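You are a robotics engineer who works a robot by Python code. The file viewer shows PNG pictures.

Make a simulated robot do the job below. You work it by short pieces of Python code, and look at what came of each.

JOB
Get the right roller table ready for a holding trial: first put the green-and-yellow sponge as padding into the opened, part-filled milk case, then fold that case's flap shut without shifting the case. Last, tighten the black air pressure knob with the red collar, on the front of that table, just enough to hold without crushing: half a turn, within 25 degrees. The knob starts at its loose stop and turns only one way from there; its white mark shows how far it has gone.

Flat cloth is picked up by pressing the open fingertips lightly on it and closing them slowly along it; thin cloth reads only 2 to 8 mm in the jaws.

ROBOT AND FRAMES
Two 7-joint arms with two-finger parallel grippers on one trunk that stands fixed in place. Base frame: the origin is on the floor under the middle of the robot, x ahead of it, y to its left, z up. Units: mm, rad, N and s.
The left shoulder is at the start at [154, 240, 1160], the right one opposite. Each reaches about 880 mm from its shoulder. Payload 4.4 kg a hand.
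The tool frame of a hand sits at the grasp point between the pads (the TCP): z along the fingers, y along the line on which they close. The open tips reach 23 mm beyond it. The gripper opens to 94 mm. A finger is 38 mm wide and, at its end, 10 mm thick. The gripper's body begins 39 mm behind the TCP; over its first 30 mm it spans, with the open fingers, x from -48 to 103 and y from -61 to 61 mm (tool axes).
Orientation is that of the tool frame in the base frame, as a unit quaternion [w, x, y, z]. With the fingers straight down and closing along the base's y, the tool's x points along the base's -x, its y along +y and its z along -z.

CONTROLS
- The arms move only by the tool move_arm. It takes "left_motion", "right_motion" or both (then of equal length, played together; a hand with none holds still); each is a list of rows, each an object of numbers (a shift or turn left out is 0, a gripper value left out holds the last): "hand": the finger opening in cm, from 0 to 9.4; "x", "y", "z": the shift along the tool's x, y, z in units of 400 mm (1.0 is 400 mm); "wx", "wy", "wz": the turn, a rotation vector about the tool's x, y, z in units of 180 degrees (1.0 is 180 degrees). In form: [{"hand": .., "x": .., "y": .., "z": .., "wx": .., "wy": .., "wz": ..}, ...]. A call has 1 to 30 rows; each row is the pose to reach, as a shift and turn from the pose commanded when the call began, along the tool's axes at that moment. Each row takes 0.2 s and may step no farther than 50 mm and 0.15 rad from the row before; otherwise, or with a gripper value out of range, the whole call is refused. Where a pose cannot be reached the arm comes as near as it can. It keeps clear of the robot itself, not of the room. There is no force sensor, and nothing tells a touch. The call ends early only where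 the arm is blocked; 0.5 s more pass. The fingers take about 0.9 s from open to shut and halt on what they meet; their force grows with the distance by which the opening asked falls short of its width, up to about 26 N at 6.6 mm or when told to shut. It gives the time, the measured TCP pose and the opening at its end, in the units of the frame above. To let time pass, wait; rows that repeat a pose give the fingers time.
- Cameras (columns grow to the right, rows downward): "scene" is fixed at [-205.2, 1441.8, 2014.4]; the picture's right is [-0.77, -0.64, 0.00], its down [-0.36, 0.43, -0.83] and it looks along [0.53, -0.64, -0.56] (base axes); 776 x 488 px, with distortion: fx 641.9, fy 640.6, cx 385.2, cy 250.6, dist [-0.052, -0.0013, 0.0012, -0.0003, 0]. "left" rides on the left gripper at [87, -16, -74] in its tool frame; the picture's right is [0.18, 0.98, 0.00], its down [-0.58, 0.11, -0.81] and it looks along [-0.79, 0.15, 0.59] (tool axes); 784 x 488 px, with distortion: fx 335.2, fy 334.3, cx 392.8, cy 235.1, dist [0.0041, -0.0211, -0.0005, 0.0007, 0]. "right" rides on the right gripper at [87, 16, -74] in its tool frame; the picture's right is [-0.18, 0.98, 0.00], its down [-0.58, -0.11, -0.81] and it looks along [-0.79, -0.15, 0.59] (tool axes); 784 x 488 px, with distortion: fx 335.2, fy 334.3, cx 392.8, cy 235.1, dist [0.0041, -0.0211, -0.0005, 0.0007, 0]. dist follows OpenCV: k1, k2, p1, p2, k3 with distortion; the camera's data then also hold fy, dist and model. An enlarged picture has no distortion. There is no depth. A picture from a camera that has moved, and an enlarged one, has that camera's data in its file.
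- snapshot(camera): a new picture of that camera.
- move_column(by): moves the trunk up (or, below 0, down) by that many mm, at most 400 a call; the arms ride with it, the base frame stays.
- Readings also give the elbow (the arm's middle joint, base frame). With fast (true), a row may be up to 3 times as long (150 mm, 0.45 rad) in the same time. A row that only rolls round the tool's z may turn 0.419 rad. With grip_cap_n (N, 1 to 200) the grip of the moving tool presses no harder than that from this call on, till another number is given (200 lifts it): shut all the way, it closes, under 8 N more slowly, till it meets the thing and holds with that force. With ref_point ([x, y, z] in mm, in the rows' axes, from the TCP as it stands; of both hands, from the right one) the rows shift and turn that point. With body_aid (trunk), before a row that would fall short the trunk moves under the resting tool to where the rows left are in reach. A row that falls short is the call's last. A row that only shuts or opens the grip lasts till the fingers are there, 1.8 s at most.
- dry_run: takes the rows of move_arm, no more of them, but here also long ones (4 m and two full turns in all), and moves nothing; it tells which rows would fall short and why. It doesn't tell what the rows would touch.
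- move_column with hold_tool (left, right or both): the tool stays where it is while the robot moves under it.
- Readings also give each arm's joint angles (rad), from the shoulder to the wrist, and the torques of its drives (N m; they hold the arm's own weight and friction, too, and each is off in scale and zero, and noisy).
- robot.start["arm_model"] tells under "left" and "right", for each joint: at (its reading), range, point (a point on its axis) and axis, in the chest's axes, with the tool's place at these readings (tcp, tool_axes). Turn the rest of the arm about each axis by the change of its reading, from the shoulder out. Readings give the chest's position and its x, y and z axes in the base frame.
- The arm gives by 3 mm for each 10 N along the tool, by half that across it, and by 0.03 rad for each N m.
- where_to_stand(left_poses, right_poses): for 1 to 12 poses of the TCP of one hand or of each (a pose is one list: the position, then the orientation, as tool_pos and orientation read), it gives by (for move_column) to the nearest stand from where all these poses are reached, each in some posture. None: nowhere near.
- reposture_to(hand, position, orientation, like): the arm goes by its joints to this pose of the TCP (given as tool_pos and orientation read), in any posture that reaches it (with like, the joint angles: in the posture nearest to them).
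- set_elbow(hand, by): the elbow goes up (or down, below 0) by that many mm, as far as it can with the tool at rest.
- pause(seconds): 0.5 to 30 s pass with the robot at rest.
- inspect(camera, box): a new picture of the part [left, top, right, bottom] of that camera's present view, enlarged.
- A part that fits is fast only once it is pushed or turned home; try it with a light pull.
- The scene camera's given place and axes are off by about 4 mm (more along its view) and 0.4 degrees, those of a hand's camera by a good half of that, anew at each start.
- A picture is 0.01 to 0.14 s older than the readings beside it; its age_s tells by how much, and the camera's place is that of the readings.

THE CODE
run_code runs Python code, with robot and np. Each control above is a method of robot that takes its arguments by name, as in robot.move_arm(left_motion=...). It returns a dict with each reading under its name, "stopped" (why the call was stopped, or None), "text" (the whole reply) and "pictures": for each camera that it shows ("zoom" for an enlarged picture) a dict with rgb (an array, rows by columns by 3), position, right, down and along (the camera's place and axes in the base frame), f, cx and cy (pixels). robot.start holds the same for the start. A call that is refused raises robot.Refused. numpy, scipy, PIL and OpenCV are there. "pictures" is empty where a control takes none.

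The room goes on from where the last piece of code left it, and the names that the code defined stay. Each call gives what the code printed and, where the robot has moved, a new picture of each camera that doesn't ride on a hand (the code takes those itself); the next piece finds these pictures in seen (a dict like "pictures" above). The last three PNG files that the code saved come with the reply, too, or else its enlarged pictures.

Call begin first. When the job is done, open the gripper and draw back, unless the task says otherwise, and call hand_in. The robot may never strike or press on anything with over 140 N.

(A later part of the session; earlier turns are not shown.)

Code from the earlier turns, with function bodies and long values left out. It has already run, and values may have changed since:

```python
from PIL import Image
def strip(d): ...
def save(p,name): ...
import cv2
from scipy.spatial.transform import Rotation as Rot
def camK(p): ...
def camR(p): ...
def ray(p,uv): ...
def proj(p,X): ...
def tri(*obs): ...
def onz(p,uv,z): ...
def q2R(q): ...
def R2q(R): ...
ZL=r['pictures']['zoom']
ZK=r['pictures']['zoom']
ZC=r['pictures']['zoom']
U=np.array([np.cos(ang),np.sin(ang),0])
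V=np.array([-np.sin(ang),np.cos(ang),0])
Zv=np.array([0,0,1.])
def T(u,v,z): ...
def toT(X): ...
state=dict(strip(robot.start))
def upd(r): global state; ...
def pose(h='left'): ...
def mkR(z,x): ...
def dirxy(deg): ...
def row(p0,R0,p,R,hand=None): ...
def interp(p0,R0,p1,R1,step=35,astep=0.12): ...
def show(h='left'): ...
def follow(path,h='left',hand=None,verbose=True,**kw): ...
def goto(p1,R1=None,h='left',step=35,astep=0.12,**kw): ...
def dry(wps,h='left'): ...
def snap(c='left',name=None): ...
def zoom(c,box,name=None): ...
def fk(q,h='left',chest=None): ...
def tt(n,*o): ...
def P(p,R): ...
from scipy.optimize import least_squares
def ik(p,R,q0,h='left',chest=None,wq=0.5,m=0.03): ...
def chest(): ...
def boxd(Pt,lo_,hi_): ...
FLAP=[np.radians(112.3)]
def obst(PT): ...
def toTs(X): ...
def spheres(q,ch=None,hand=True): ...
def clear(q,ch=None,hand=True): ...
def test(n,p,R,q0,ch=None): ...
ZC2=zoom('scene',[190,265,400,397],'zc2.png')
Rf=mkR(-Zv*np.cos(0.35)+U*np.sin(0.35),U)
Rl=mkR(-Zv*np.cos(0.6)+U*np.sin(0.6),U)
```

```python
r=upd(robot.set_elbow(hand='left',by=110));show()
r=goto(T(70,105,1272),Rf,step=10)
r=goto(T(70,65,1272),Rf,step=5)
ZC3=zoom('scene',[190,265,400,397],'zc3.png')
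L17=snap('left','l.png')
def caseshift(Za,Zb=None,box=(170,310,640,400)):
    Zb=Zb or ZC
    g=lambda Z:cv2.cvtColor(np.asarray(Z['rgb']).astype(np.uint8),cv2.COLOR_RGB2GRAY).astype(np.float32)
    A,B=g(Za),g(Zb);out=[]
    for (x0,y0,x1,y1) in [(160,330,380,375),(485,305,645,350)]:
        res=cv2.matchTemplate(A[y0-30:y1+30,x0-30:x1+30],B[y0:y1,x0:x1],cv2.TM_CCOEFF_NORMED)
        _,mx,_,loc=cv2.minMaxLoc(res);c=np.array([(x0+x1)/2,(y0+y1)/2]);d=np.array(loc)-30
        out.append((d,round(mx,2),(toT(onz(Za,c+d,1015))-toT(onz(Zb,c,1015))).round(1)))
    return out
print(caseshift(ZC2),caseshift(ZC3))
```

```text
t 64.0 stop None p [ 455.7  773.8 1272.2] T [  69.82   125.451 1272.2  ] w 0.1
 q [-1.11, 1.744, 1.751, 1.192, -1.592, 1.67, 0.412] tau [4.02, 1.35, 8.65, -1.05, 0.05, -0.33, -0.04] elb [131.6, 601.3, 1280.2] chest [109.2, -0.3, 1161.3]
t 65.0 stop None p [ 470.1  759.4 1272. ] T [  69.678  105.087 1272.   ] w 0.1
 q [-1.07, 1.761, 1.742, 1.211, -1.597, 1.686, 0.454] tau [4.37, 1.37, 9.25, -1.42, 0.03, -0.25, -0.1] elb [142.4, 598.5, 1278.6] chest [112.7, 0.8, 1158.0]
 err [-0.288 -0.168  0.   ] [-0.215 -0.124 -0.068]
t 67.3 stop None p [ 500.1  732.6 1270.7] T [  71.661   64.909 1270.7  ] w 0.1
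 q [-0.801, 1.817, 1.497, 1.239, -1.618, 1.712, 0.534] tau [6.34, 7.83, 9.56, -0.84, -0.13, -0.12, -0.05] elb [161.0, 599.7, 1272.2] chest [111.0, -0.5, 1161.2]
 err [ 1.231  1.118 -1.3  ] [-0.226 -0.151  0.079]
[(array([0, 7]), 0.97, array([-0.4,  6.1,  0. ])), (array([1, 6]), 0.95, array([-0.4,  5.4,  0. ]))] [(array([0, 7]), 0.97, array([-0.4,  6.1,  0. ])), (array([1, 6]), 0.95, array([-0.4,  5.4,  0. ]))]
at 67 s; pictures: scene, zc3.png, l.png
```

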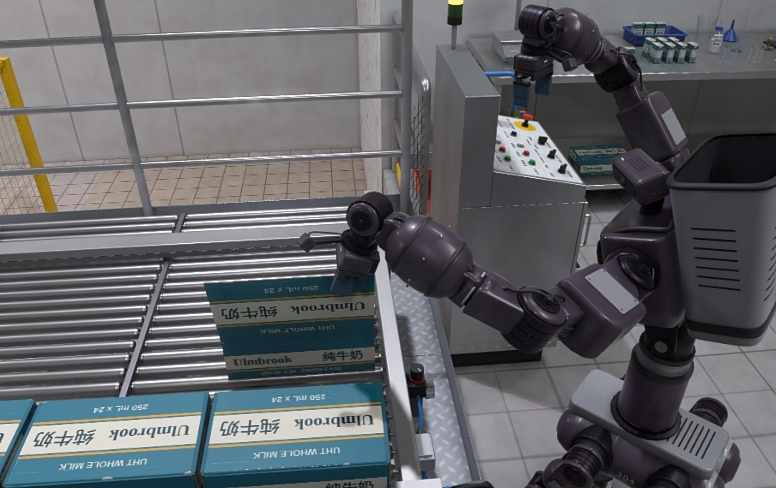

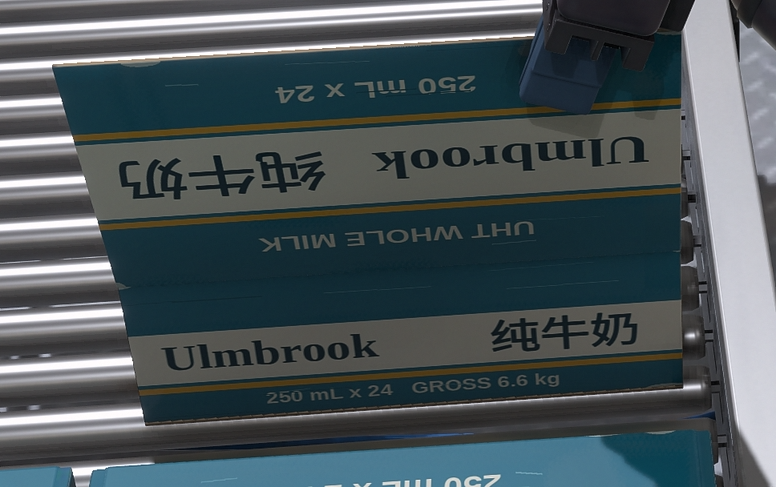

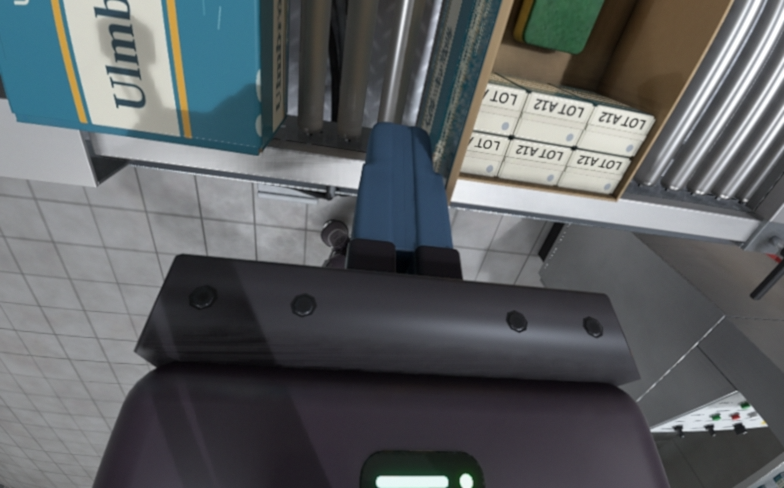

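```python
def arc(a,rad=165,u=70): 
    a=np.radians(a);return T(u,5-rad*np.cos(a)+10,1082+rad*np.sin(a)+26)
p0,R0=pose()
path=interp(p0,R0,arc(90),Rf,7)+[(arc(a),Rf) for a in np.arange(87,49,-3)]
r=follow(path)
FLAP[0]=np.radians(48);print(clear(state['left_joint angles']))
ZC4=zoom('scene',[190,265,400,397]);print(caseshift(ZC4))
ZS=zoom('scene',[190,215,440,385],'zs.png')
L18=snap('left','l.png')
```

```text
t 72.0 stop None p [ 607.9  624.1 1237.1] T [  70.098  -88.031 1237.1  ] w 0.1
 q [-0.833, 2.033, 1.375, 1.314, -1.532, 1.578, 0.82] tau [11.34, 4.15, 9.53, -2.61, -0.09, -0.22, -0.03] elb [233.5, 575.2, 1296.6] chest [110.9, -0.6, 1161.2]
 err [-0.506  0.636  0.871] [ 0.132  0.266 -0.084]
{'flap': ('hand', 29), 'wn': ('hand', 175), 'wh': ('hand', 177), 'cart': ('hand', 179)}
[(array([0, 7]), 0.97, array([-0.4,  6.1,  0. ])), (array([1, 6]), 0.96, array([-0.4,  5.4,  0. ]))]
at 72 s; pictures: scene, zs.png, l.png
```

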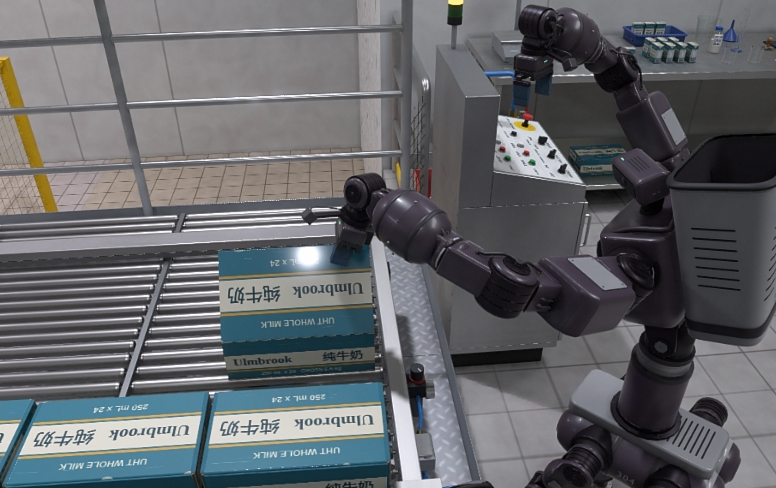

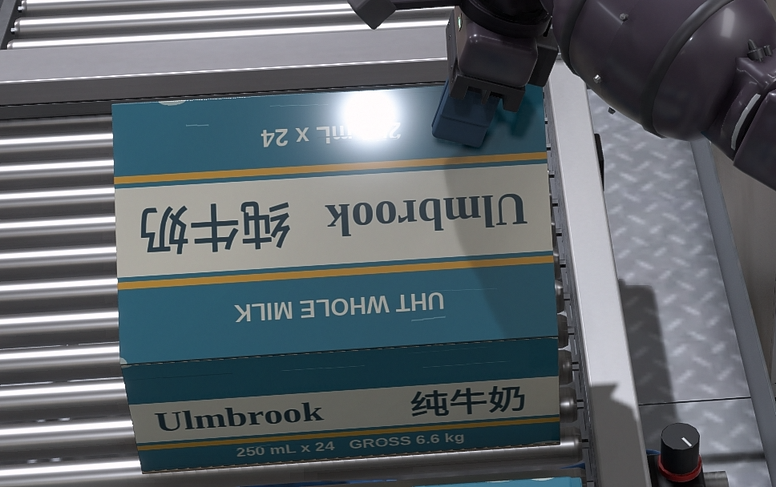

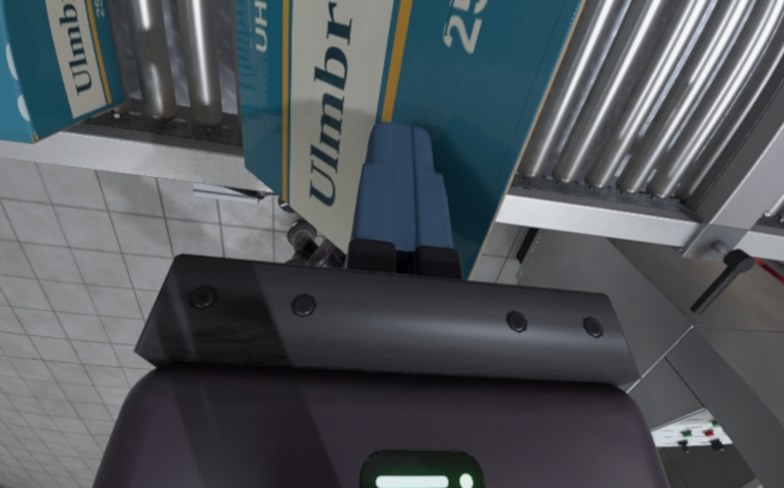

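```python
path=[(arc(a),Rf) for a in np.arange(48,5,-3)]
r=follow(path)
FLAP[0]=np.radians(5);print(clear(state['left_joint angles']))
ZC4=zoom('scene',[190,265,400,397]);print(caseshift(ZC4))
ZS=zoom('scene',[190,215,440,385],'zs.png')
L19=snap('left','l.png')
```

```text
t 76.5 stop None p [ 650.5  580.4 1123.5] T [  68.894 -149.048 1123.5  ] w 0.1
 q [-0.909, 2.136, 1.133, 1.407, -1.475, 1.262, 0.997] tau [13.95, 2.0, 10.1, -3.83, -0.26, -0.05, 0.0] elb [265.4, 560.4, 1300.4] chest [106.3, -0.6, 1164.4]
 err [-0.811 -0.754 -1.747] [ 0.192 -0.22   0.015]
{'flap': ('hand', 44), 'wn': ('hand', 62), 'wl': ('hand', 63), 'cart': ('hand', 67)}
[(array([0, 7]), 0.97, array([-0.4,  6.1,  0. ])), (array([1, 6]), 0.96, array([-0.4,  5.4,  0. ]))]
at 76 s; pictures: scene, zs.png, l.png
```

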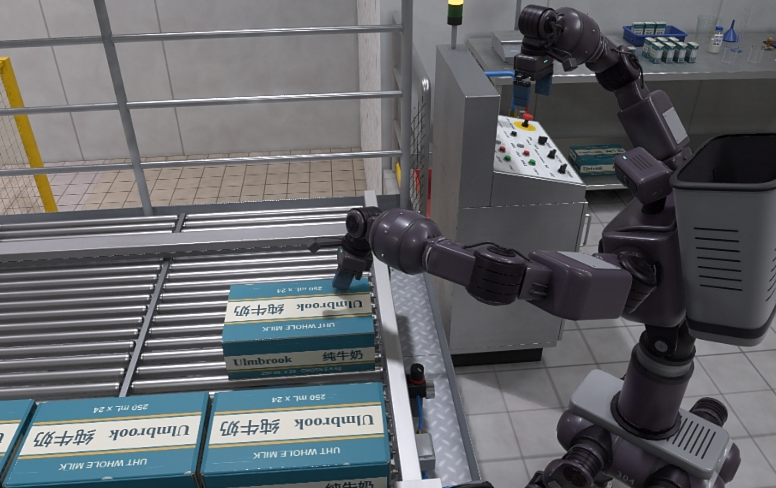

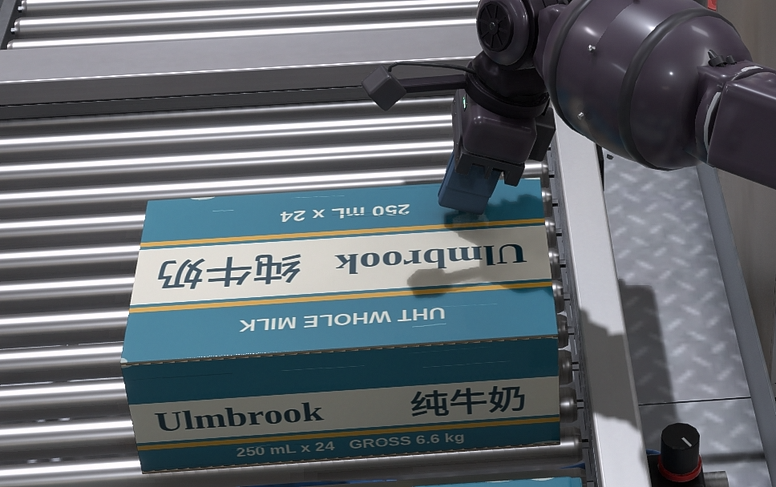

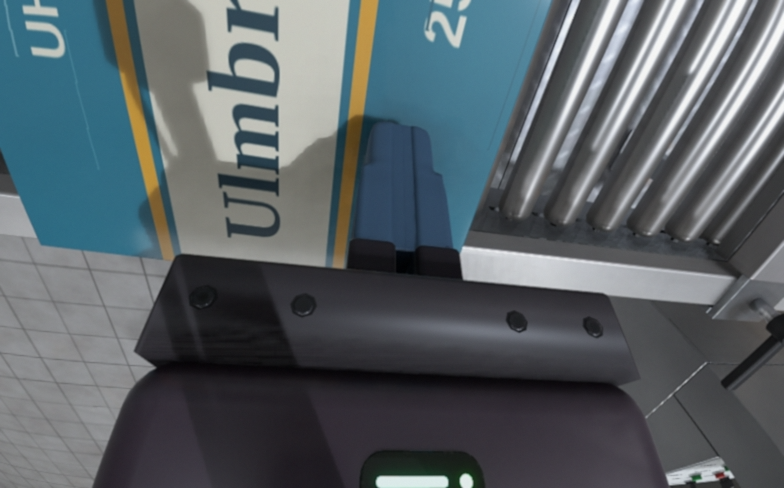

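```python
def flapedge():
    Z=zoom('scene',[215,270,295,320]);
    return Z
def rel(d,h='left',n=1,**kw):
    p,R=pose(h);return upd(robot.move_arm(**{h+'_motion':[row(p,R,p+np.array(d)*i/n,R) for i in range(1,n+1)]},**kw))
ims=[np.asarray(flapedge()['rgb'])]
for i in range(3):
    rel([0,0,-3]);show();ims.append(np.asarray(flapedge()['rgb']))
Image.fromarray(np.vstack([np.hstack([im[50:300,50:450] for im in ims[:2]]),np.hstack([im[50:300,50:450] for im in ims[2:]])]).astype(np.uint8)).save('m.png')
```

```text
t 77.0 stop None p [ 651.5  579.9 1121.5] T [  69.24  -150.111 1121.5  ] w 0.1
 q [-0.911, 2.136, 1.131, 1.408, -1.475, 1.257, 0.998] tau [13.02, 2.69, 9.67, -4.24, -0.09, -0.17, -0.05] elb [267.3, 560.3, 1297.2] chest [106.8, -0.4, 1164.3]
t 77.6 stop None p [ 648.3  581.1 1119.1] T [  67.848 -146.99  1119.1  ] w 0.1
 q [-0.929, 2.15, 1.112, 1.4, -1.466, 1.234, 0.998] tau [13.39, 2.57, 9.7, -3.88, -0.25, -0.15, -0.07] elb [266.9, 560.2, 1303.5] chest [104.2, -0.2, 1167.8]
t 78.3 stop None p [ 651.3  581.8 1116.2] T [  70.453 -148.634 1116.2  ] w 0.1
 q [-0.929, 2.15, 1.11, 1.401, -1.466, 1.229, 1.0] tau [12.01, 1.99, 8.16, -2.86, 0.22, 0.14, -0.08] elb [266.9, 560.2, 1303.5] chest [104.7, -0.4, 1167.6]
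at 78 s; pictures: scene, m.png
```

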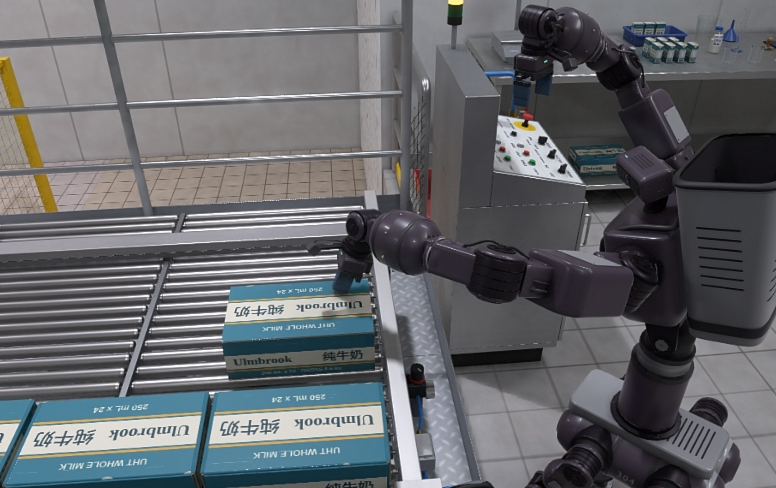

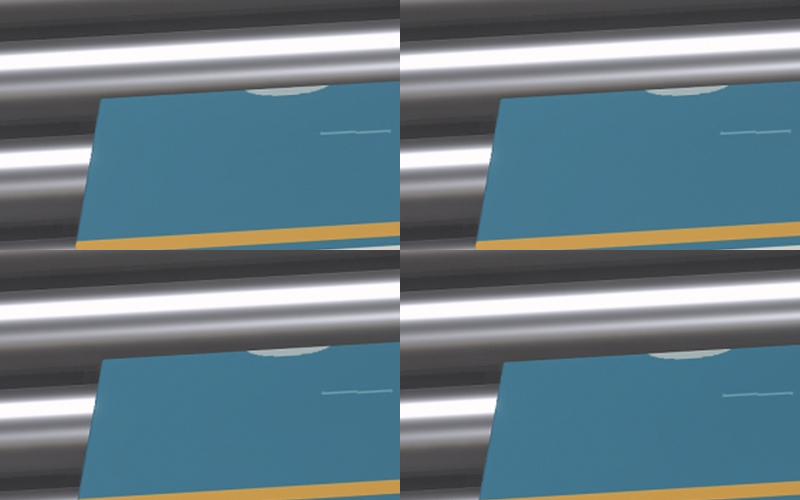

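```python
ims=[ims[-1]]
rel([0,0,-1.5]);show();ims.append(np.asarray(flapedge()['rgb']))
rel([0,0,40],n=4);show();ims.append(np.asarray(flapedge()['rgb']))
upd(robot.pause(seconds=2));ims.append(np.asarray(flapedge()['rgb']))
Image.fromarray(np.vstack([np.hstack([im[50:300,50:450] for im in ims[:2]]),np.hstack([im[50:300,50:450] for im in ims[2:]])]).astype(np.uint8)).save('m.png')
ZC5=zoom('scene',[190,265,400,397],'zc5.png');print(caseshift(ZC5))
```

```text
t 78.5 stop None p [ 651.3  581.8 1116.2] T [  70.453 -148.634 1116.2  ] w 0.1
 q [-0.929, 2.15, 1.11, 1.401, -1.466, 1.229, 1.0] tau [10.66, 3.0, 7.45, -2.36, 0.24, -0.03, -0.01] elb [266.9, 560.2, 1303.5] chest [104.5, -0.4, 1167.6]
t 79.8 stop None p [ 651.2  581.8 1152.3] T [  70.382 -148.563 1152.3  ] w 0.1
 q [-0.857, 2.15, 1.119, 1.37, -1.452, 1.311, 0.965] tau [14.32, 3.86, 9.75, -4.33, -0.15, -0.02, -0.09] elb [267.3, 558.4, 1307.9] chest [105.5, 0.0, 1167.9]
[(array([0, 6]), 0.98, array([-0.3,  5.2,  0. ])), (array([1, 5]), 0.94, array([-0.4,  4.5,  0. ]))]
at 82 s; pictures: scene, m.png, zc5.png
```

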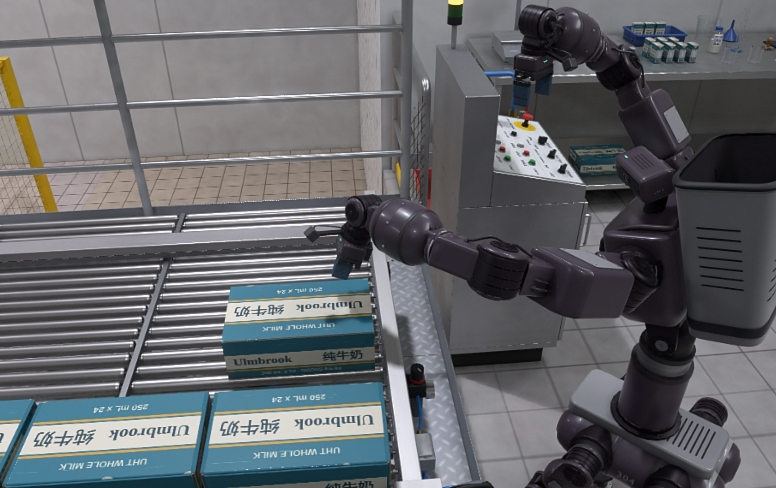

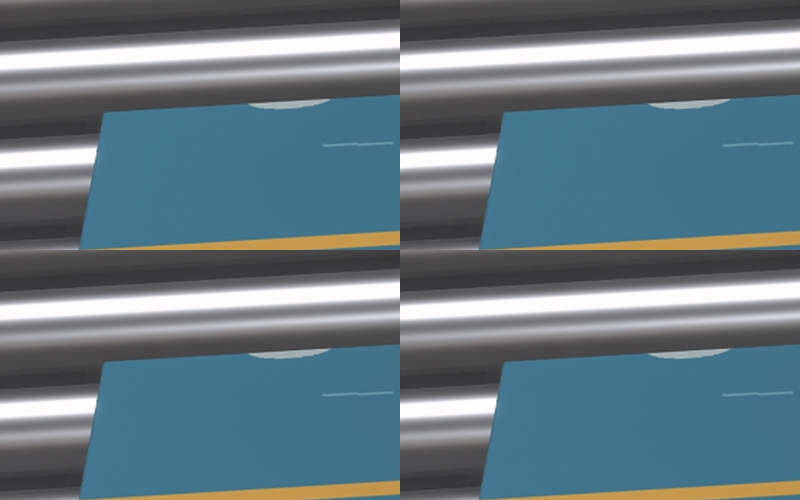

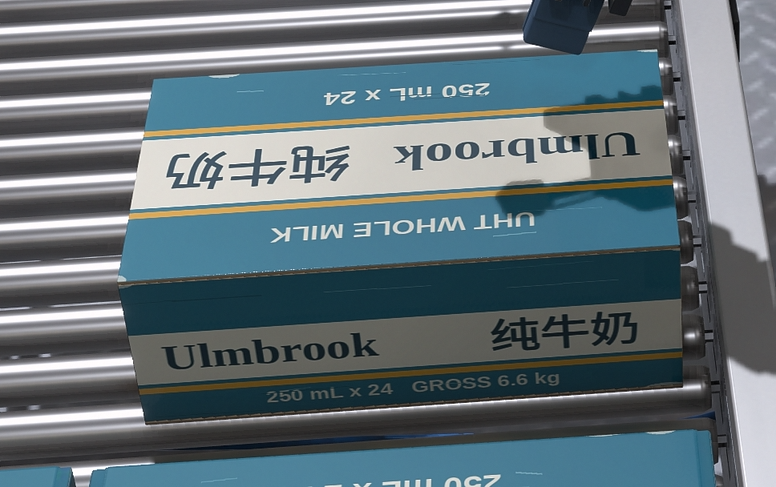

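```python
FLAP[0]=0.0
r=goto(T(20,-140,1200),Rf)
Rk0=mkR(-Zv,U)
r=goto(T(-150,-20,1200),Rk0)
r=goto(T(-170,-10,1200),mkR(-Zv,-V))
r=goto(T(-190,-10,1160),mkR(-Zv,-U),hand=6.0)
print(clear(state['left_joint angles']))
L20=snap('left','l.png')
```

```text
t 82.7 stop None p [ 610.3  551.3 1200.8] T [  19.947 -140.857 1200.8  ] w 0.1
 q [-0.712, 2.054, 1.154, 1.539, -1.499, 1.48, 1.052] tau [11.79, 7.08, 10.49, -3.91, -0.1, 0.03, -0.13] elb [232.1, 572.0, 1308.0] chest [106.0, 0.0, 1167.7]
 err [ 0.573 -0.639  0.8  ] [ 0.277 -0.185  0.137]
t 84.6 stop None p [ 403.1  516.2 1202.2] T [-150.531  -17.971 1202.2  ] w 0.1
 q [-0.579, 1.607, 1.358, 2.0, -1.234, 1.965, 1.204] tau [3.53, 11.82, 8.91, -2.85, 0.19, 0.13, -0.08] elb [105.4, 613.7, 1226.6] chest [108.1, 0.0, 1162.2]
 err [-1.818  1.047  2.2  ] [-0.088  0.212  0.034]
t 87.8 stop None p [ 383.4  507.4 1199.5] T [-170.629  -10.123 1199.5  ] w 0.1
 q [-0.672, 1.567, 1.447, 2.063, -1.208, 1.948, -0.351] tau [2.36, 10.27, 8.66, -3.18, 0.21, -0.01, -0.03] elb [85.3, 611.0, 1223.2] chest [108.7, -0.3, 1163.3]
 err [-0.354 -0.534 -0.5  ] [-0.15  -0.063 -0.322]
t 91.1 stop None p [ 370.   494.6 1159. ] T [-189.152   -9.569 1159.   ] w 59.6
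 q [-0.705, 1.508, 1.391, 2.18, -1.244, 1.866, -1.89] tau [1.79, 8.87, 8.71, -3.01, 0.24, 0.07, -0.03] elb [64.3, 612.6, 1211.4] chest [107.4, -1.0, 1164.2]
 err [ 0.289  0.906 -1.   ] [ 0.211  0.088 -0.116]
{'flap': ('hand', 186), 'wn': ('hand', 186), 'wh': ('hand', 187), 'cart': ('hand', 190)}
at 91 s; pictures: scene, l.png
```

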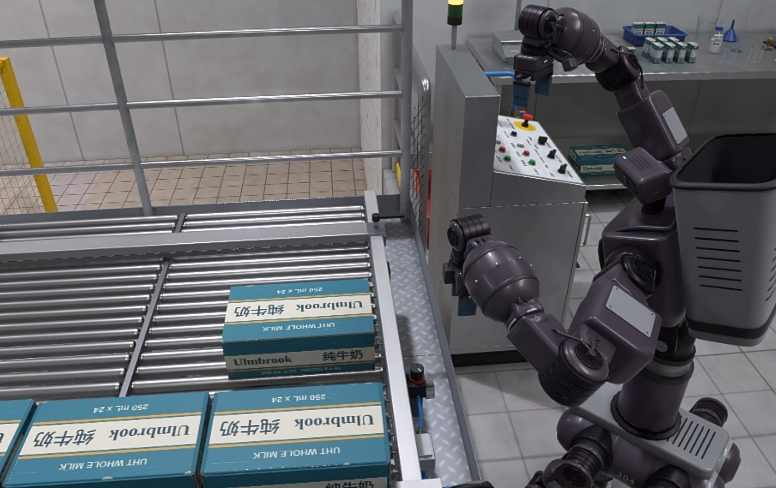

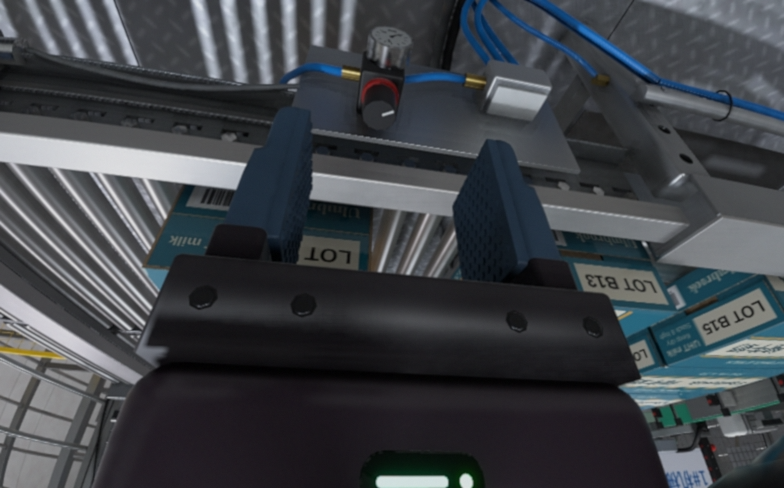

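```python
ZK1=zoom('left',[270,20,510,220],'zk1.png')
r=goto(T(-105,-3,1090),mkR(-Zv,-U),step=20)
print(clear(state['left_joint angles']))
L21=snap('left','l.png')
ZK2=zoom('left',[270,0,530,200],'zk2.png')
```

```text
t 92.8 stop None p [ 425.   559.2 1090.8] T [-104.536   -3.372 1090.8  ] w 59.6
 q [-0.728, 1.573, 1.131, 1.974, -1.396, 1.651, -2.096] tau [3.47, 8.87, 10.35, -1.66, 0.1, 0.02, -0.03] elb [81.9, 613.5, 1218.7] chest [107.3, -0.9, 1164.2]
 err [0.59  0.069 0.8  ] [-0.088  0.212  0.034]
{'flap': ('hand', 76), 'wn': ('hand', 77), 'wh': ('hand', 78), 'cart': ('hand', 81)}
at 93 s; pictures: scene, zk1.png, l.png, zk2.png
```

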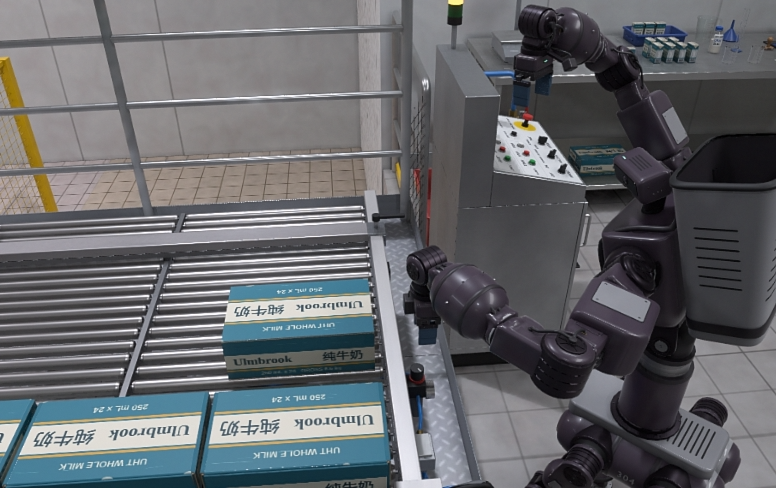

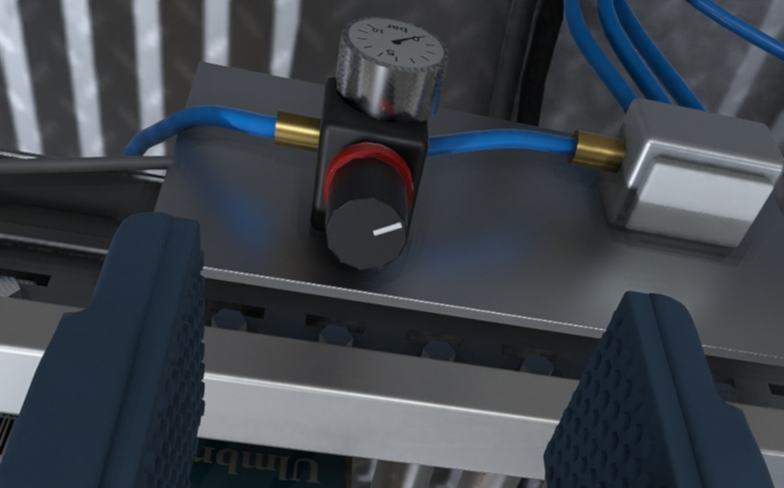

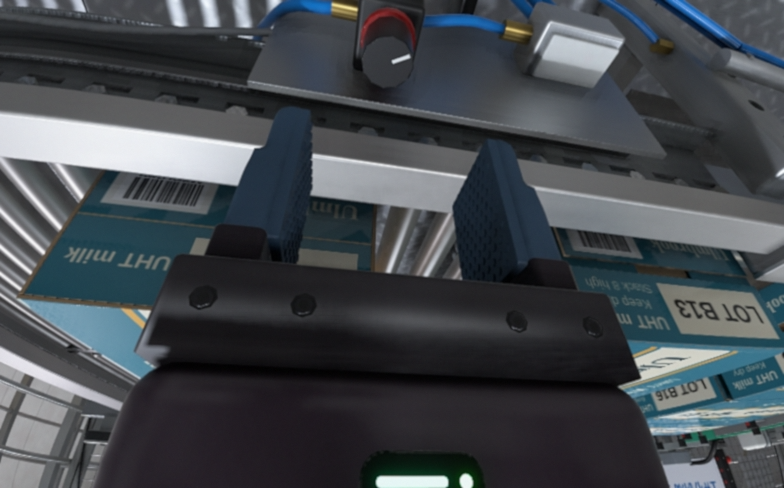

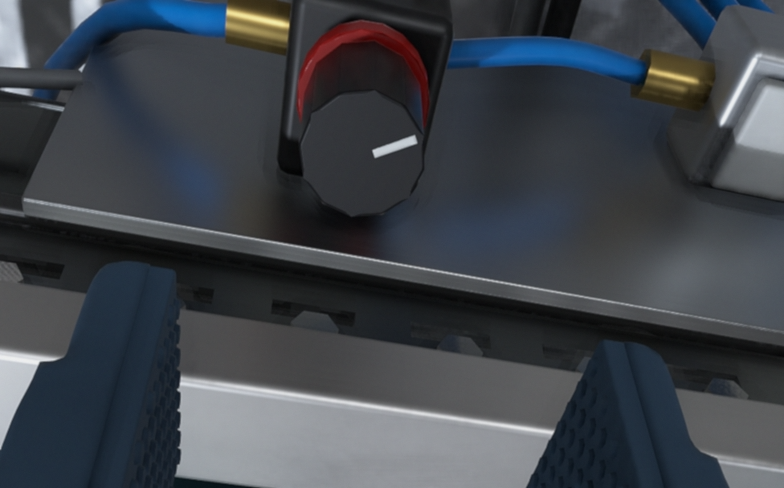

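```python
K=tt('knob top',(ZK,(370.5,168.5)),(ZL,(172,174)),(ZK1,(366,233)),(ZK2,(362.5,153)))
K2=tt('knob top hand only',(ZL,(172,174)),(ZK1,(366,233)),(ZK2,(362.5,153)))
tt('mark out',(ZK,(393,188)),(ZK1,(401,226)),(ZK2,(416,141)))
tt('mark in',(ZK,(375,174)),(ZK1,(374,233)),(ZK2,(374,153)))
def az(p,a,b,z=K[2]):
    d=onz(p,b,z)-onz(p,a,z);return np.degrees(np.arctan2(d[1],d[0]))
print('mark az',az(ZK,(375,174),(393,188)),az(ZK1,(374,233),(401,226)),az(ZK2,(374,153),(416,141)))
print('diam',np.linalg.norm(onz(ZK2,(300,146),K[2])-onz(ZK2,(425,162),K[2])))
def lineT(obs):
    # line along V at (u,z) from pixel rays
    A=[];b=[]
    for p,uv in obs:
        o,d=ray(p,uv);o=toT(o);d=np.array([d@U,d[2]]);n=np.array([-d[1],d[0]])/np.linalg.norm(d);A.append(n);b.append(n@np.array([o[0],o[2]]))
    s=np.linalg.lstsq(np.array(A),np.array(b),rcond=None)[0];return s,np.array(A)@s-b
print('rail top outer',lineT([(ZK,(297,200)),(ZK1,(380,399)),(ZK2,(370,402))]))
print('rail top inner',lineT([(ZK,(187,150)),(ZK1,(380,458)),(L21,(400,209))]))
tt('plate corner',(ZK2,(23,200)),(ZL,(90,256)))
for z in (945,940,935,930,925):
    print(z,proj(ZK,[K[0],K[1],z]),proj(ZK1,[K[0],K[1],z]),proj(ZK2,[K[0],K[1],z]))
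```

```text
knob top [-95.122  -3.977 960.487] [2.4, 1.2, 1.7, 1.7]
knob top hand only [-91.408  -4.129 955.565] [1.4, 1.1, 1.2]
mark out [-101.471    7.87   961.703] [3.1, 1.6, 1.7]
mark in [-96.017  -1.504 960.536] [3.1, 1.7, 1.6]
mark az 170.94612930807392 162.20760060628757 161.75174769000986
diam 31.173605164756285
rail top outer (array([ -59.552, 1012.306]), array([-0.067, -0.864,  0.906]))
rail top inner (array([ -22.607, 1011.493]), array([ 0.003,  0.759, -0.761]))
plate corner [-66.569 -89.744 962.247] [0.8, 0.8]
945 [[364.13  194.203]] [[369.496 205.841]] [[369.432 121.579]]
940 [[363.78 203.57]] [[369.753 198.552]] [[369.458 112.499]]
935 [[363.432 212.902]] [[370.005 191.396]] [[369.483 103.668]]
930 [[363.086 222.2  ]] [[370.253 184.37 ]] [[369.507  95.076]]
925 [[362.74  231.463]] [[370.497 177.469]] [[369.531  86.714]]
at 93 s; pictures: none, as the robot has not moved
```

```python
p,R=pose()
def toolpt(P_,uv,zt=None,xt=None):
    o,d=ray(P_,uv);o=R.T@(o-p);d=R.T@d
    return o+d*((zt-o[2])/d[2] if zt is not None else (xt-o[0])/d[0])
for uv in [(178,254),(607,294)]: print('bar',toolpt(L21,uv,zt=-39))
for uv in [(136,352),(640,379),(160,367),(620,385),(95,488),(665,488)]: print('x=20',uv,toolpt(L21,uv,xt=20))
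for uv in [(280,108),(310,110),(487,139),(513,147),(255,150),(217,226),(567,262)]: print('finger x=19',uv,toolpt(L21,uv,xt=19))
VIEWS=[]
def view(name=None,sz=60):
    P_=snap('left');c=proj(P_,K)[0]
    x0=int(np.clip(c[0]-sz*1.6,0,784-sz*3.2));y0=int(np.clip(c[1]-sz,0,488-2*sz))
    Z=zoom('left',[x0,y0,x0+sz*3.2,y0+2*sz],name);VIEWS.append((Z,pose()));return Z
view()
r=goto(T(-125,-50,1090),mkR(-Zv,-V),step=20);view('v1.png')
r=goto(T(-130,-4,1130),mkR(-Zv,-V),step=20)
def Rk(th,phi):
    d=dirxy(45.4+phi);th=np.radians(th);return mkR(-Zv*np.cos(th)+d*np.sin(th),d)
r=goto(T(-140,-4,1120),Rk(28,0),step=20)
r=goto(T(-125,-4,1060),Rk(28,0),step=20);view('v2.png')
print(clear(state['left_joint angles']))
L22=snap('left','l.png')
```

```text
bar [ 31.559 -47.074 -39.   ]
bar [ 31.368  40.993 -39.   ]
x=20 (136, 352) [ 20.    -52.778 -53.671]
x=20 (640, 379) [ 20.     52.307 -53.969]
x=20 (160, 367) [ 20.    -47.782 -56.02 ]
x=20 (620, 385) [ 20.     46.365 -55.417]
x=20 (95, 488) [ 20.    -50.998 -74.481]
x=20 (665, 488) [ 20.     48.678 -74.716]
finger x=19 (280, 108) [ 19.    -42.685  26.801]
finger x=19 (310, 110) [ 19.    -33.198  28.295]
finger x=19 (487, 139) [19.    29.848 27.848]
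finger x=19 (513, 147) [19.    39.468 25.558]
finger x=19 (255, 150) [ 19.    -45.531   5.098]
finger x=19 (217, 226) [ 19.    -47.721 -23.097]
finger x=19 (567, 262) [ 19.     44.775 -22.793]
t 96.0 stop None p [ 442.6  511.3 1089.3] T [-126.285  -49.536 1089.3  ] w 59.6
 q [-0.778, 1.676, 1.141, 2.032, -1.358, 1.569, -0.391] tau [4.9, 7.67, 9.93, -2.79, 0.2, 0.02, -0.13] elb [113.2, 613.2, 1246.7] chest [104.8, -0.4, 1166.4]
 err [-1.232 -0.589 -0.7  ] [ 0.106 -0.043  0.189]
t 97.3 stop None p [ 408.9  541.5 1130.4] T [-128.444   -4.336 1130.4  ] w 59.6
 q [-0.738, 1.559, 1.253, 2.021, -1.344, 1.749, -0.473] tau [2.47, 8.54, 9.71, -2.03, 0.1, 0.09, -0.02] elb [76.3, 615.2, 1225.0] chest [106.1, -0.3, 1164.7]
 err [1.332 0.872 0.4  ] [ 0.019 -0.256  0.039]
t 100.6 stop None p [ 400.4  532.3 1119.8] T [-140.963   -4.744 1119.8  ] w 59.6
 q [-0.803, 1.421, 1.335, 2.325, -1.782, 1.566, 1.237] tau [0.44, 8.11, 8.83, -2.59, -0.24, -0.01, -0.1] elb [31.6, 607.1, 1203.4] chest [109.0, -0.5, 1160.6]
 err [-0.147 -1.208 -0.2  ] [-0.372 -0.047  0.366]
t 102.1 stop None p [ 411.1  545.1 1059.4] T [-124.336   -3.375 1059.4  ] w 59.6
 q [-0.822, 1.435, 1.122, 2.307, -1.929, 1.403, 1.264] tau [0.83, 6.85, 9.77, -1.03, -0.3, 0.0, -0.1] elb [32.0, 607.9, 1204.9] chest [107.6, -0.5, 1164.6]
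 err [ 0.021  0.912 -0.6  ] [ 0.015  0.325 -0.291]
{'flap': ('hand', 79), 'wn': ('hand', 80), 'wh': ('hand', 81), 'cart': ('hand', 85)}
at 102 s; pictures: scene, v1.png, v2.png, l.png
```

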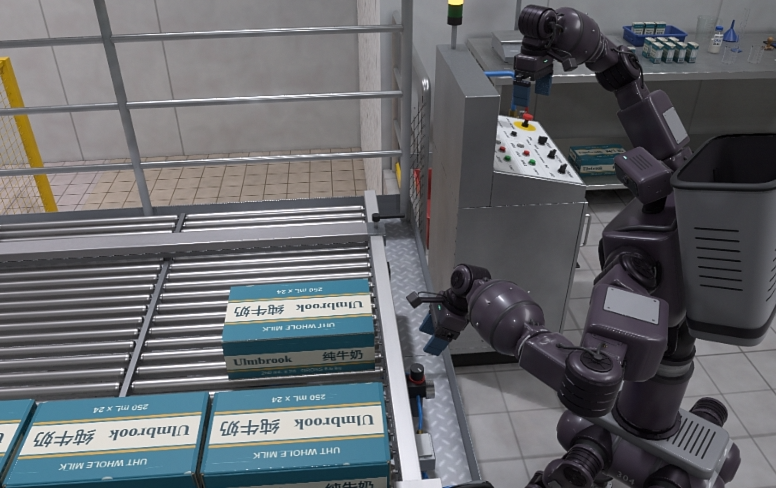

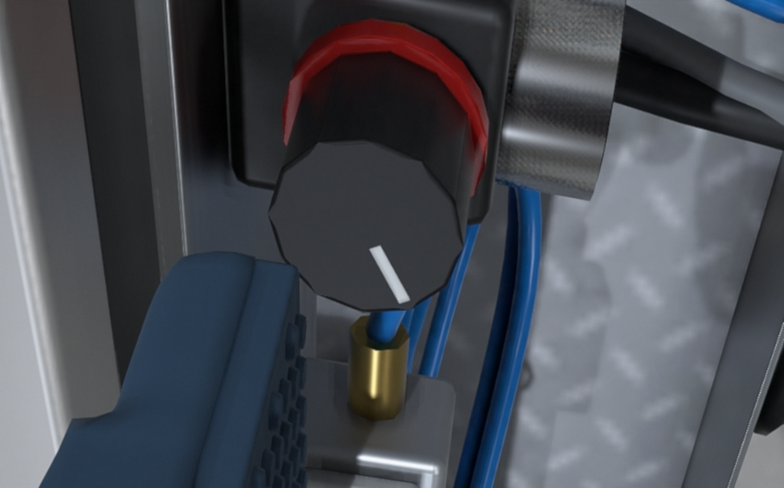

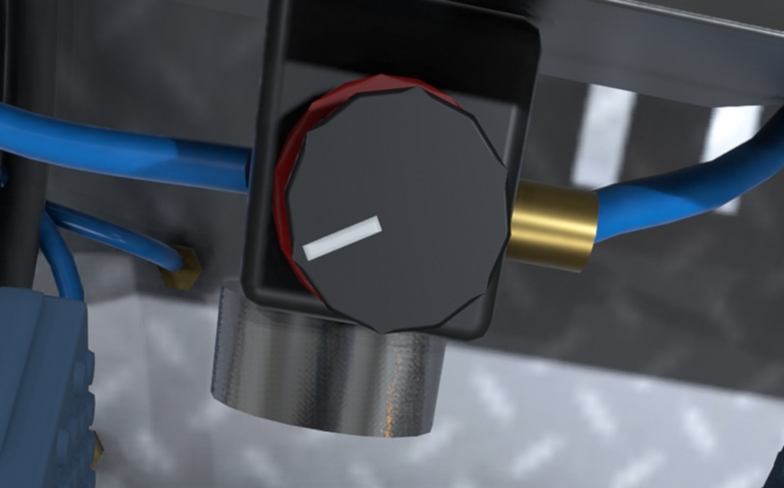

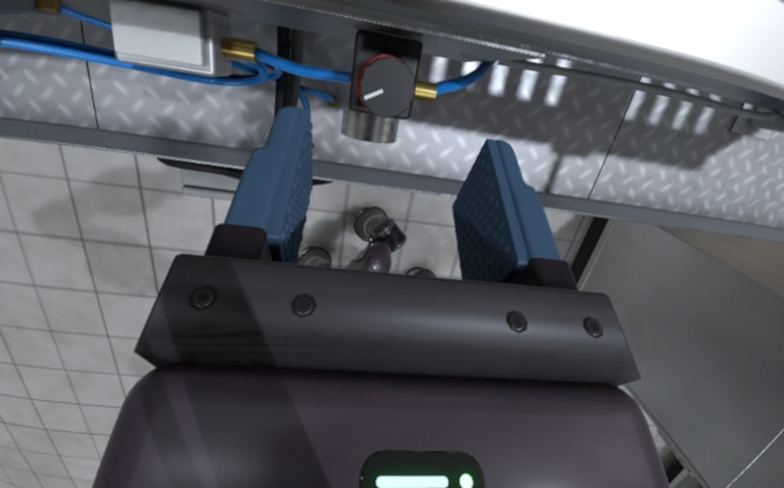

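```python
V1,V2=VIEWS[1][0],VIEWS[2][0]
obsC=[(ZL,(172,174)),(ZK1,(366,233)),(ZK2,(362.5,153)),(V1,(367,226)),(V2,(399,210))]
obsI=[(ZK1,(374,233)),(ZK2,(374,153)),(V1,(376,247)),(V2,(379,222))]
obsO=[(ZK1,(401,226)),(ZK2,(416,141)),(V1,(405,303)),(V2,(306,254))]
tt('centre',*obsC);tt('in',*obsI);tt('out',*obsO)
def corr(P_,c):
    Q={k:v for k,v in P_.items()};Rc=camR(P_)
    Q['position']=np.array(P_['position'])+Rc.T@c[:3];Rn=Rot.from_rotvec(c[3:]).as_matrix()@Rc
    Q['right'],Q['down'],Q['along']=Rn;return Q
def res(x):
    out=[]
    for j,ob in enumerate([obsC,obsI,obsO]):
        X=x[6+3*j:9+3*j]
        for P_,uv in ob:
            o,d=ray(corr(P_,x[:6]),uv);dist=np.linalg.norm(X-o);out+=list(np.cross(X-o,d)/np.hypot(0.7,dist*0.003)/1.5)
    return np.r_[out,x[:3]/2.0,x[3:6]/0.004]
s=least_squares(res,np.r_[np.zeros(6),K,K,K],x_scale=np.r_[1,1,1,.002,.002,.002,np.ones(9)])
CC=s.x[:6];print(CC,[toT(s.x[6+3*j:9+3*j]) for j in range(3)],s.cost)
KN=s.x[6:9].copy()
C=lambda P_:corr(P_,CC)
print('az',[round(az(C(a[0]),a[1],b[1],KN[2]),1) for a,b in zip(obsI,obsO)])
print('diam',np.linalg.norm(onz(C(V2),(287,197),KN[2])-onz(C(V2),(511,224),KN[2])))
print('rail top outer',lineT([(C(ZK1),(380,399)),(C(ZK2),(370,402)),(C(V1),(25,300))]))
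print('rail low outer',lineT([(C(ZK1),(380,351)),(C(ZK2),(370,340)),(C(V1),(100,280))]))
print('plate top outer',lineT([(C(ZK1),(380,292)),(C(ZK2),(370,262)),(C(V1),(183,200))]))
for z in (940,935,930,925,920):
    print(z,proj(C(V1),KN*[1,1,0]+[0,0,z]-15*V),proj(C(ZK2),KN*[1,1,0]+[0,0,z]-15*U))
p,R=pose()
for uv in [(310,110),(487,139),(313,180),(453,207)]: print('finger',[toolpt(C(L22),uv,xt=x_).round(1) for x_ in (15,19)])
for uv in [(178,254),(607,294),(136,352),(640,379)]: print('bar',[toolpt(C(L22),uv,xt=x_).round(1) for x_ in (15,20,25,30)])
```

```text
centre [-90.555  -3.965 954.703] [1.4, 1.0, 1.4, 1.0, 0.2]
in [-92.314  -1.684 957.347] [0.4, 1.2, 0.8, 0.3]
out [-97.795   7.863 958.285] [0.4, 1.1, 0.7, 0.4]
[ 0.512  0.264  0.984  0.     0.001 -0.   ] [array([-91.128,  -4.3  , 957.104]), array([-92.865,  -1.751, 959.151]), array([-98.3  ,   7.701, 960.109])] 1.067698985523842
az [np.float64(162.2), np.float64(161.7), np.float64(163.8), np.float64(166.2)]
diam 31.67197227969246
rail top outer (array([ -49.563, 1002.424]), array([-1.206,  1.393, -0.202]))
rail low outer (array([-52.689, 979.489]), array([-0.346,  0.416, -0.075]))
plate top outer (array([-59.381, 951.597]), array([ 0.291, -0.368,  0.083]))
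940 [[385.364  84.372]] [[374.234  63.022]]
935 [[388.686  69.292]] [[374.191  54.473]]
930 [[391.923  54.6  ]] [[374.15   46.166]]
925 [[395.078  40.282]] [[374.11   38.091]]
920 [[398.154  26.324]] [[374.071  30.24 ]]
finger [array([ 15. , -29.6,  25.3]), array([ 19. , -28.7,  19.5])]
finger [array([15. , 32.8, 25. ]), array([19. , 30.1, 19.3])]
finger [array([ 15. , -24.2,  -6.6]), array([ 19. , -23.6, -10.5])]
finger [array([ 15. ,  16.2, -10. ]), array([ 19. ,  14.5, -13.8])]
bar [array([ 15. , -49.4, -34.3]), array([ 20. , -46.9, -37.2]), array([ 25. , -44.3, -40.1]), array([ 30. , -41.8, -43. ])]
bar [array([ 15. ,  56.4, -34.2]), array([ 20. ,  51.3, -37.1]), array([ 25. ,  46.2, -40. ]), array([ 30. ,  41. , -42.9])]
bar [array([ 15. , -49.2, -55.7]), array([ 20. , -46.7, -57.1]), array([ 25. , -44.1, -58.4]), array([ 30. , -41.6, -59.8])]
bar [array([ 15. ,  56.1, -55.7]), array([ 20. ,  51. , -57.1]), array([ 25. ,  45.9, -58.4]), array([ 30. ,  40.8, -59.8])]
at 102 s; pictures: none, as the robot has not moved
```

```python
TH=20;BACK=12
def kpose(phi,dz=0,off=np.zeros(3)):
    d=dirxy(45.4+phi);return np.array([KN[0],KN[1],961.+dz])-BACK*d+off,Rk(TH,phi)
dry([kpose(22.5,40),kpose(22.5),kpose(0),kpose(-22.5),kpose(-22.5,35)])
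for ph in (22.5,-22.5): test('k',*kpose(ph),np.array(state['left_joint angles']))
r=goto(*kpose(22.5,70),step=20,hand=4.4)
r=goto(*kpose(22.5,38),step=12)
L23=snap('left','l.png')
ZS=zoom('scene',[350,300,490,410],'zs.png')
print(proj(C(L23),KN))
```

```text
every row is in reach
k [-0.856  1.656  0.818  2.144 -1.933  1.249  1.741] 0.0 0.0 elb [-293.  263. 1235.] {'wn': ('hand', 4), 'cart': ('hand', 5), 'rail': ('hand', 5), 'flap': ('hand', 24)}
k [-0.828  1.478  0.831  2.145 -1.866  1.054  0.798] 0.0 0.0 elb [-335.  303. 1203.] {'rail': ('hand', 5), 'wh': ('hand', 24), 'cart': ('hand', 25), 'wn': ('hand', 25)}
t 103.7 stop None p [ 431.   556.5 1030.7] T [-102.246   -9.539 1030.7  ] w 48.3
 q [-0.833, 1.581, 1.044, 2.168, -1.826, 1.456, 1.641] tau [3.02, 6.09, 10.22, -1.37, -0.15, 0.22, 0.0] elb [80.3, 612.5, 1225.6] chest [109.1, 0.5, 1161.2]
 err [ 0.439 -0.477 -0.3  ] [ 0.297 -0.2   -0.113]
t 104.8 stop None p [ 431.1  556.7 1000.5] T [-102.033   -9.47  1000.5  ] w 43.8
 q [-0.792, 1.595, 0.906, 2.162, -1.876, 1.388, 1.672] tau [3.46, 7.82, 9.56, -1.12, -0.3, 0.09, -0.02] elb [85.8, 615.9, 1220.2] chest [107.6, -0.8, 1164.7]
 err [ 0.539 -0.277  1.5  ] [0.092 0.07  0.014]
[[390.942 133.969]]
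at 105 s; pictures: scene, l.png, zs.png
```

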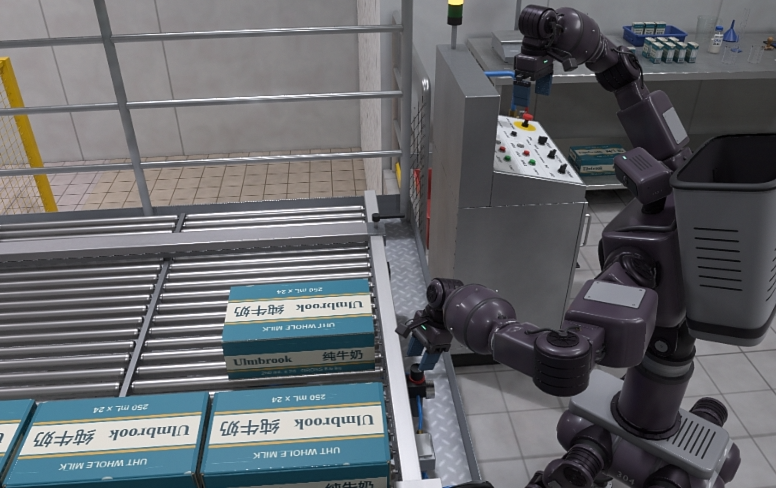

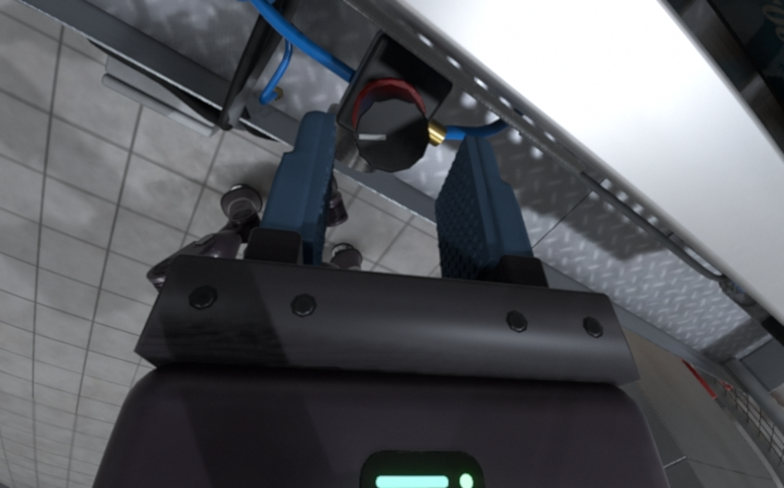

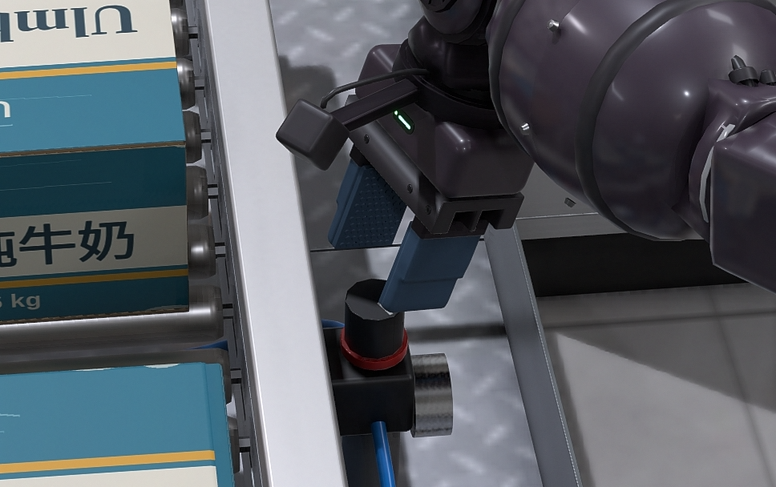

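```python
r=goto(*kpose(22.5,15),step=8)
r=goto(*kpose(22.5,0),step=5)
L24=snap('left','l.png')
ZS=zoom('scene',[360,315,480,400],'zs.png')
print(proj(C(L24),KN))
```

```text
t 106.0 stop None p [429.8 557.1 975.3] T [-102.661   -8.264  975.3  ] w 43.8
 q [-0.794, 1.618, 0.829, 2.155, -1.915, 1.321, 1.707] tau [3.0, 6.75, 9.3, -1.09, -0.27, 0.11, -0.13] elb [92.8, 614.3, 1225.4] chest [107.3, -0.6, 1164.7]
 err [-0.761  0.123 -0.7  ] [0.092 0.07  0.014]
t 106.9 stop None p [430.7 556.6 961.4] T [-102.385   -9.256  961.4  ] w 43.8
 q [-0.792, 1.63, 0.785, 2.15, -1.934, 1.276, 1.728] tau [3.68, 7.24, 9.83, -0.82, -0.28, 0.15, -0.04] elb [99.0, 616.3, 1225.5] chest [107.4, -0.6, 1164.7]
 err [ 0.139 -0.377  0.4  ] [-0.299 -0.193  0.042]
[[397.385 175.525]]
at 107 s; pictures: scene, l.png, zs.png
```

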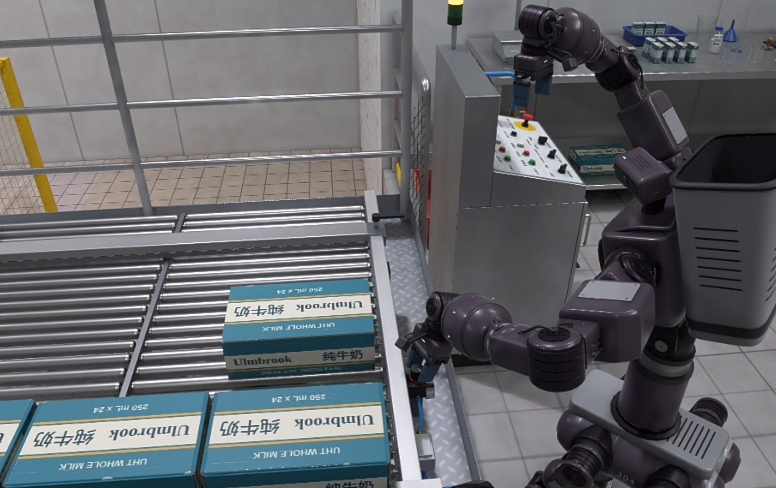

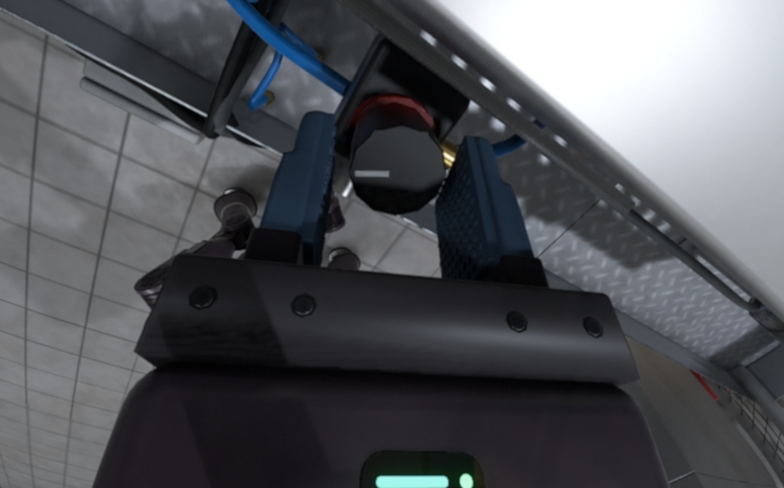

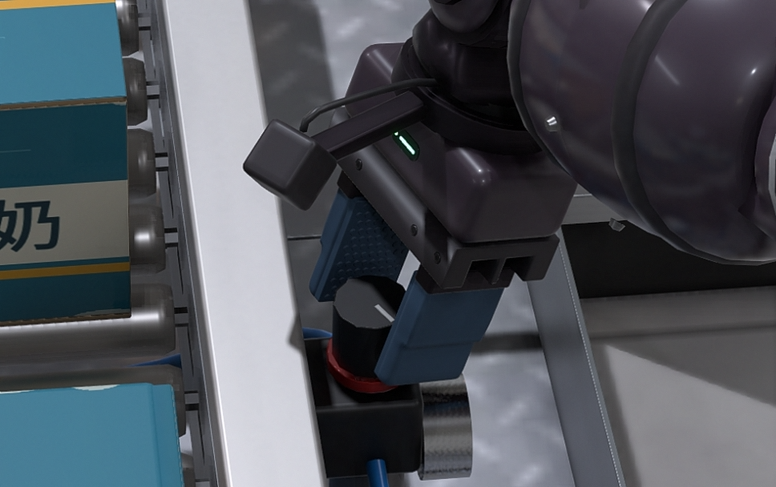

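```python
ZK3=zoom('left',[300,100,500,225],'zk3.png')
def mark(Z,show=False):
    Zc=C(Z);im=np.asarray(Z['rgb']).astype(np.float32)
    # top-down rectification round the knob, 10 px per mm
    g=np.arange(-200,201)/10.
    X,Y=np.meshgrid(g,-g);Pts=np.stack([KN[0]+X.ravel(),KN[1]+Y.ravel(),np.full(X.size,KN[2]+1)],1)
    uv=proj(Zc,Pts).reshape(401,401,2).astype(np.float32)
    top=cv2.remap(im,uv[...,0],uv[...,1],cv2.INTER_LINEAR)
    gr=top.min(2);m=(np.hypot(X,Y)<15.5)
    th=(np.median(gr[m])+np.percentile(gr[m],99))/2
    n,lab,st,cen=cv2.connectedComponentsWithStats(((gr>th)&m).astype(np.uint8))
    i=1+st[1:,4].argmax();w=lab==i
    pts=np.stack([X[w],Y[w]],1);c=pts.mean(0);ev,evec=np.linalg.eigh(np.cov(pts.T));d=evec[:,1]*np.sign(evec[:,1]@c)
    return round(float(np.degrees(np.arctan2(d[1],d[0]))%360),1),round(float(np.degrees(np.arctan2(c[1],c[0]))%360),1),c.round(1),top
tops=[]
for Z in (ZK1,ZK2,V1,V2,ZK3):
    m=mark(Z);print(m[:3]);tops.append(m[3][::2,::2])
Image.fromarray(np.hstack(tops).clip(0,255).astype(np.uint8)).save('tops.png')
```

```text
(165.2, 157.2, array([-7.9,  3.3]))
(164.9, 167.9, array([-8.1,  1.7]))
(165.3, 160.0, array([-8.4,  3.1]))
(164.9, 169.0, array([-8.5,  1.6]))
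(165.1, 158.6, array([-7.9,  3.1]))
at 107 s; pictures: zk3.png, tops.png
```

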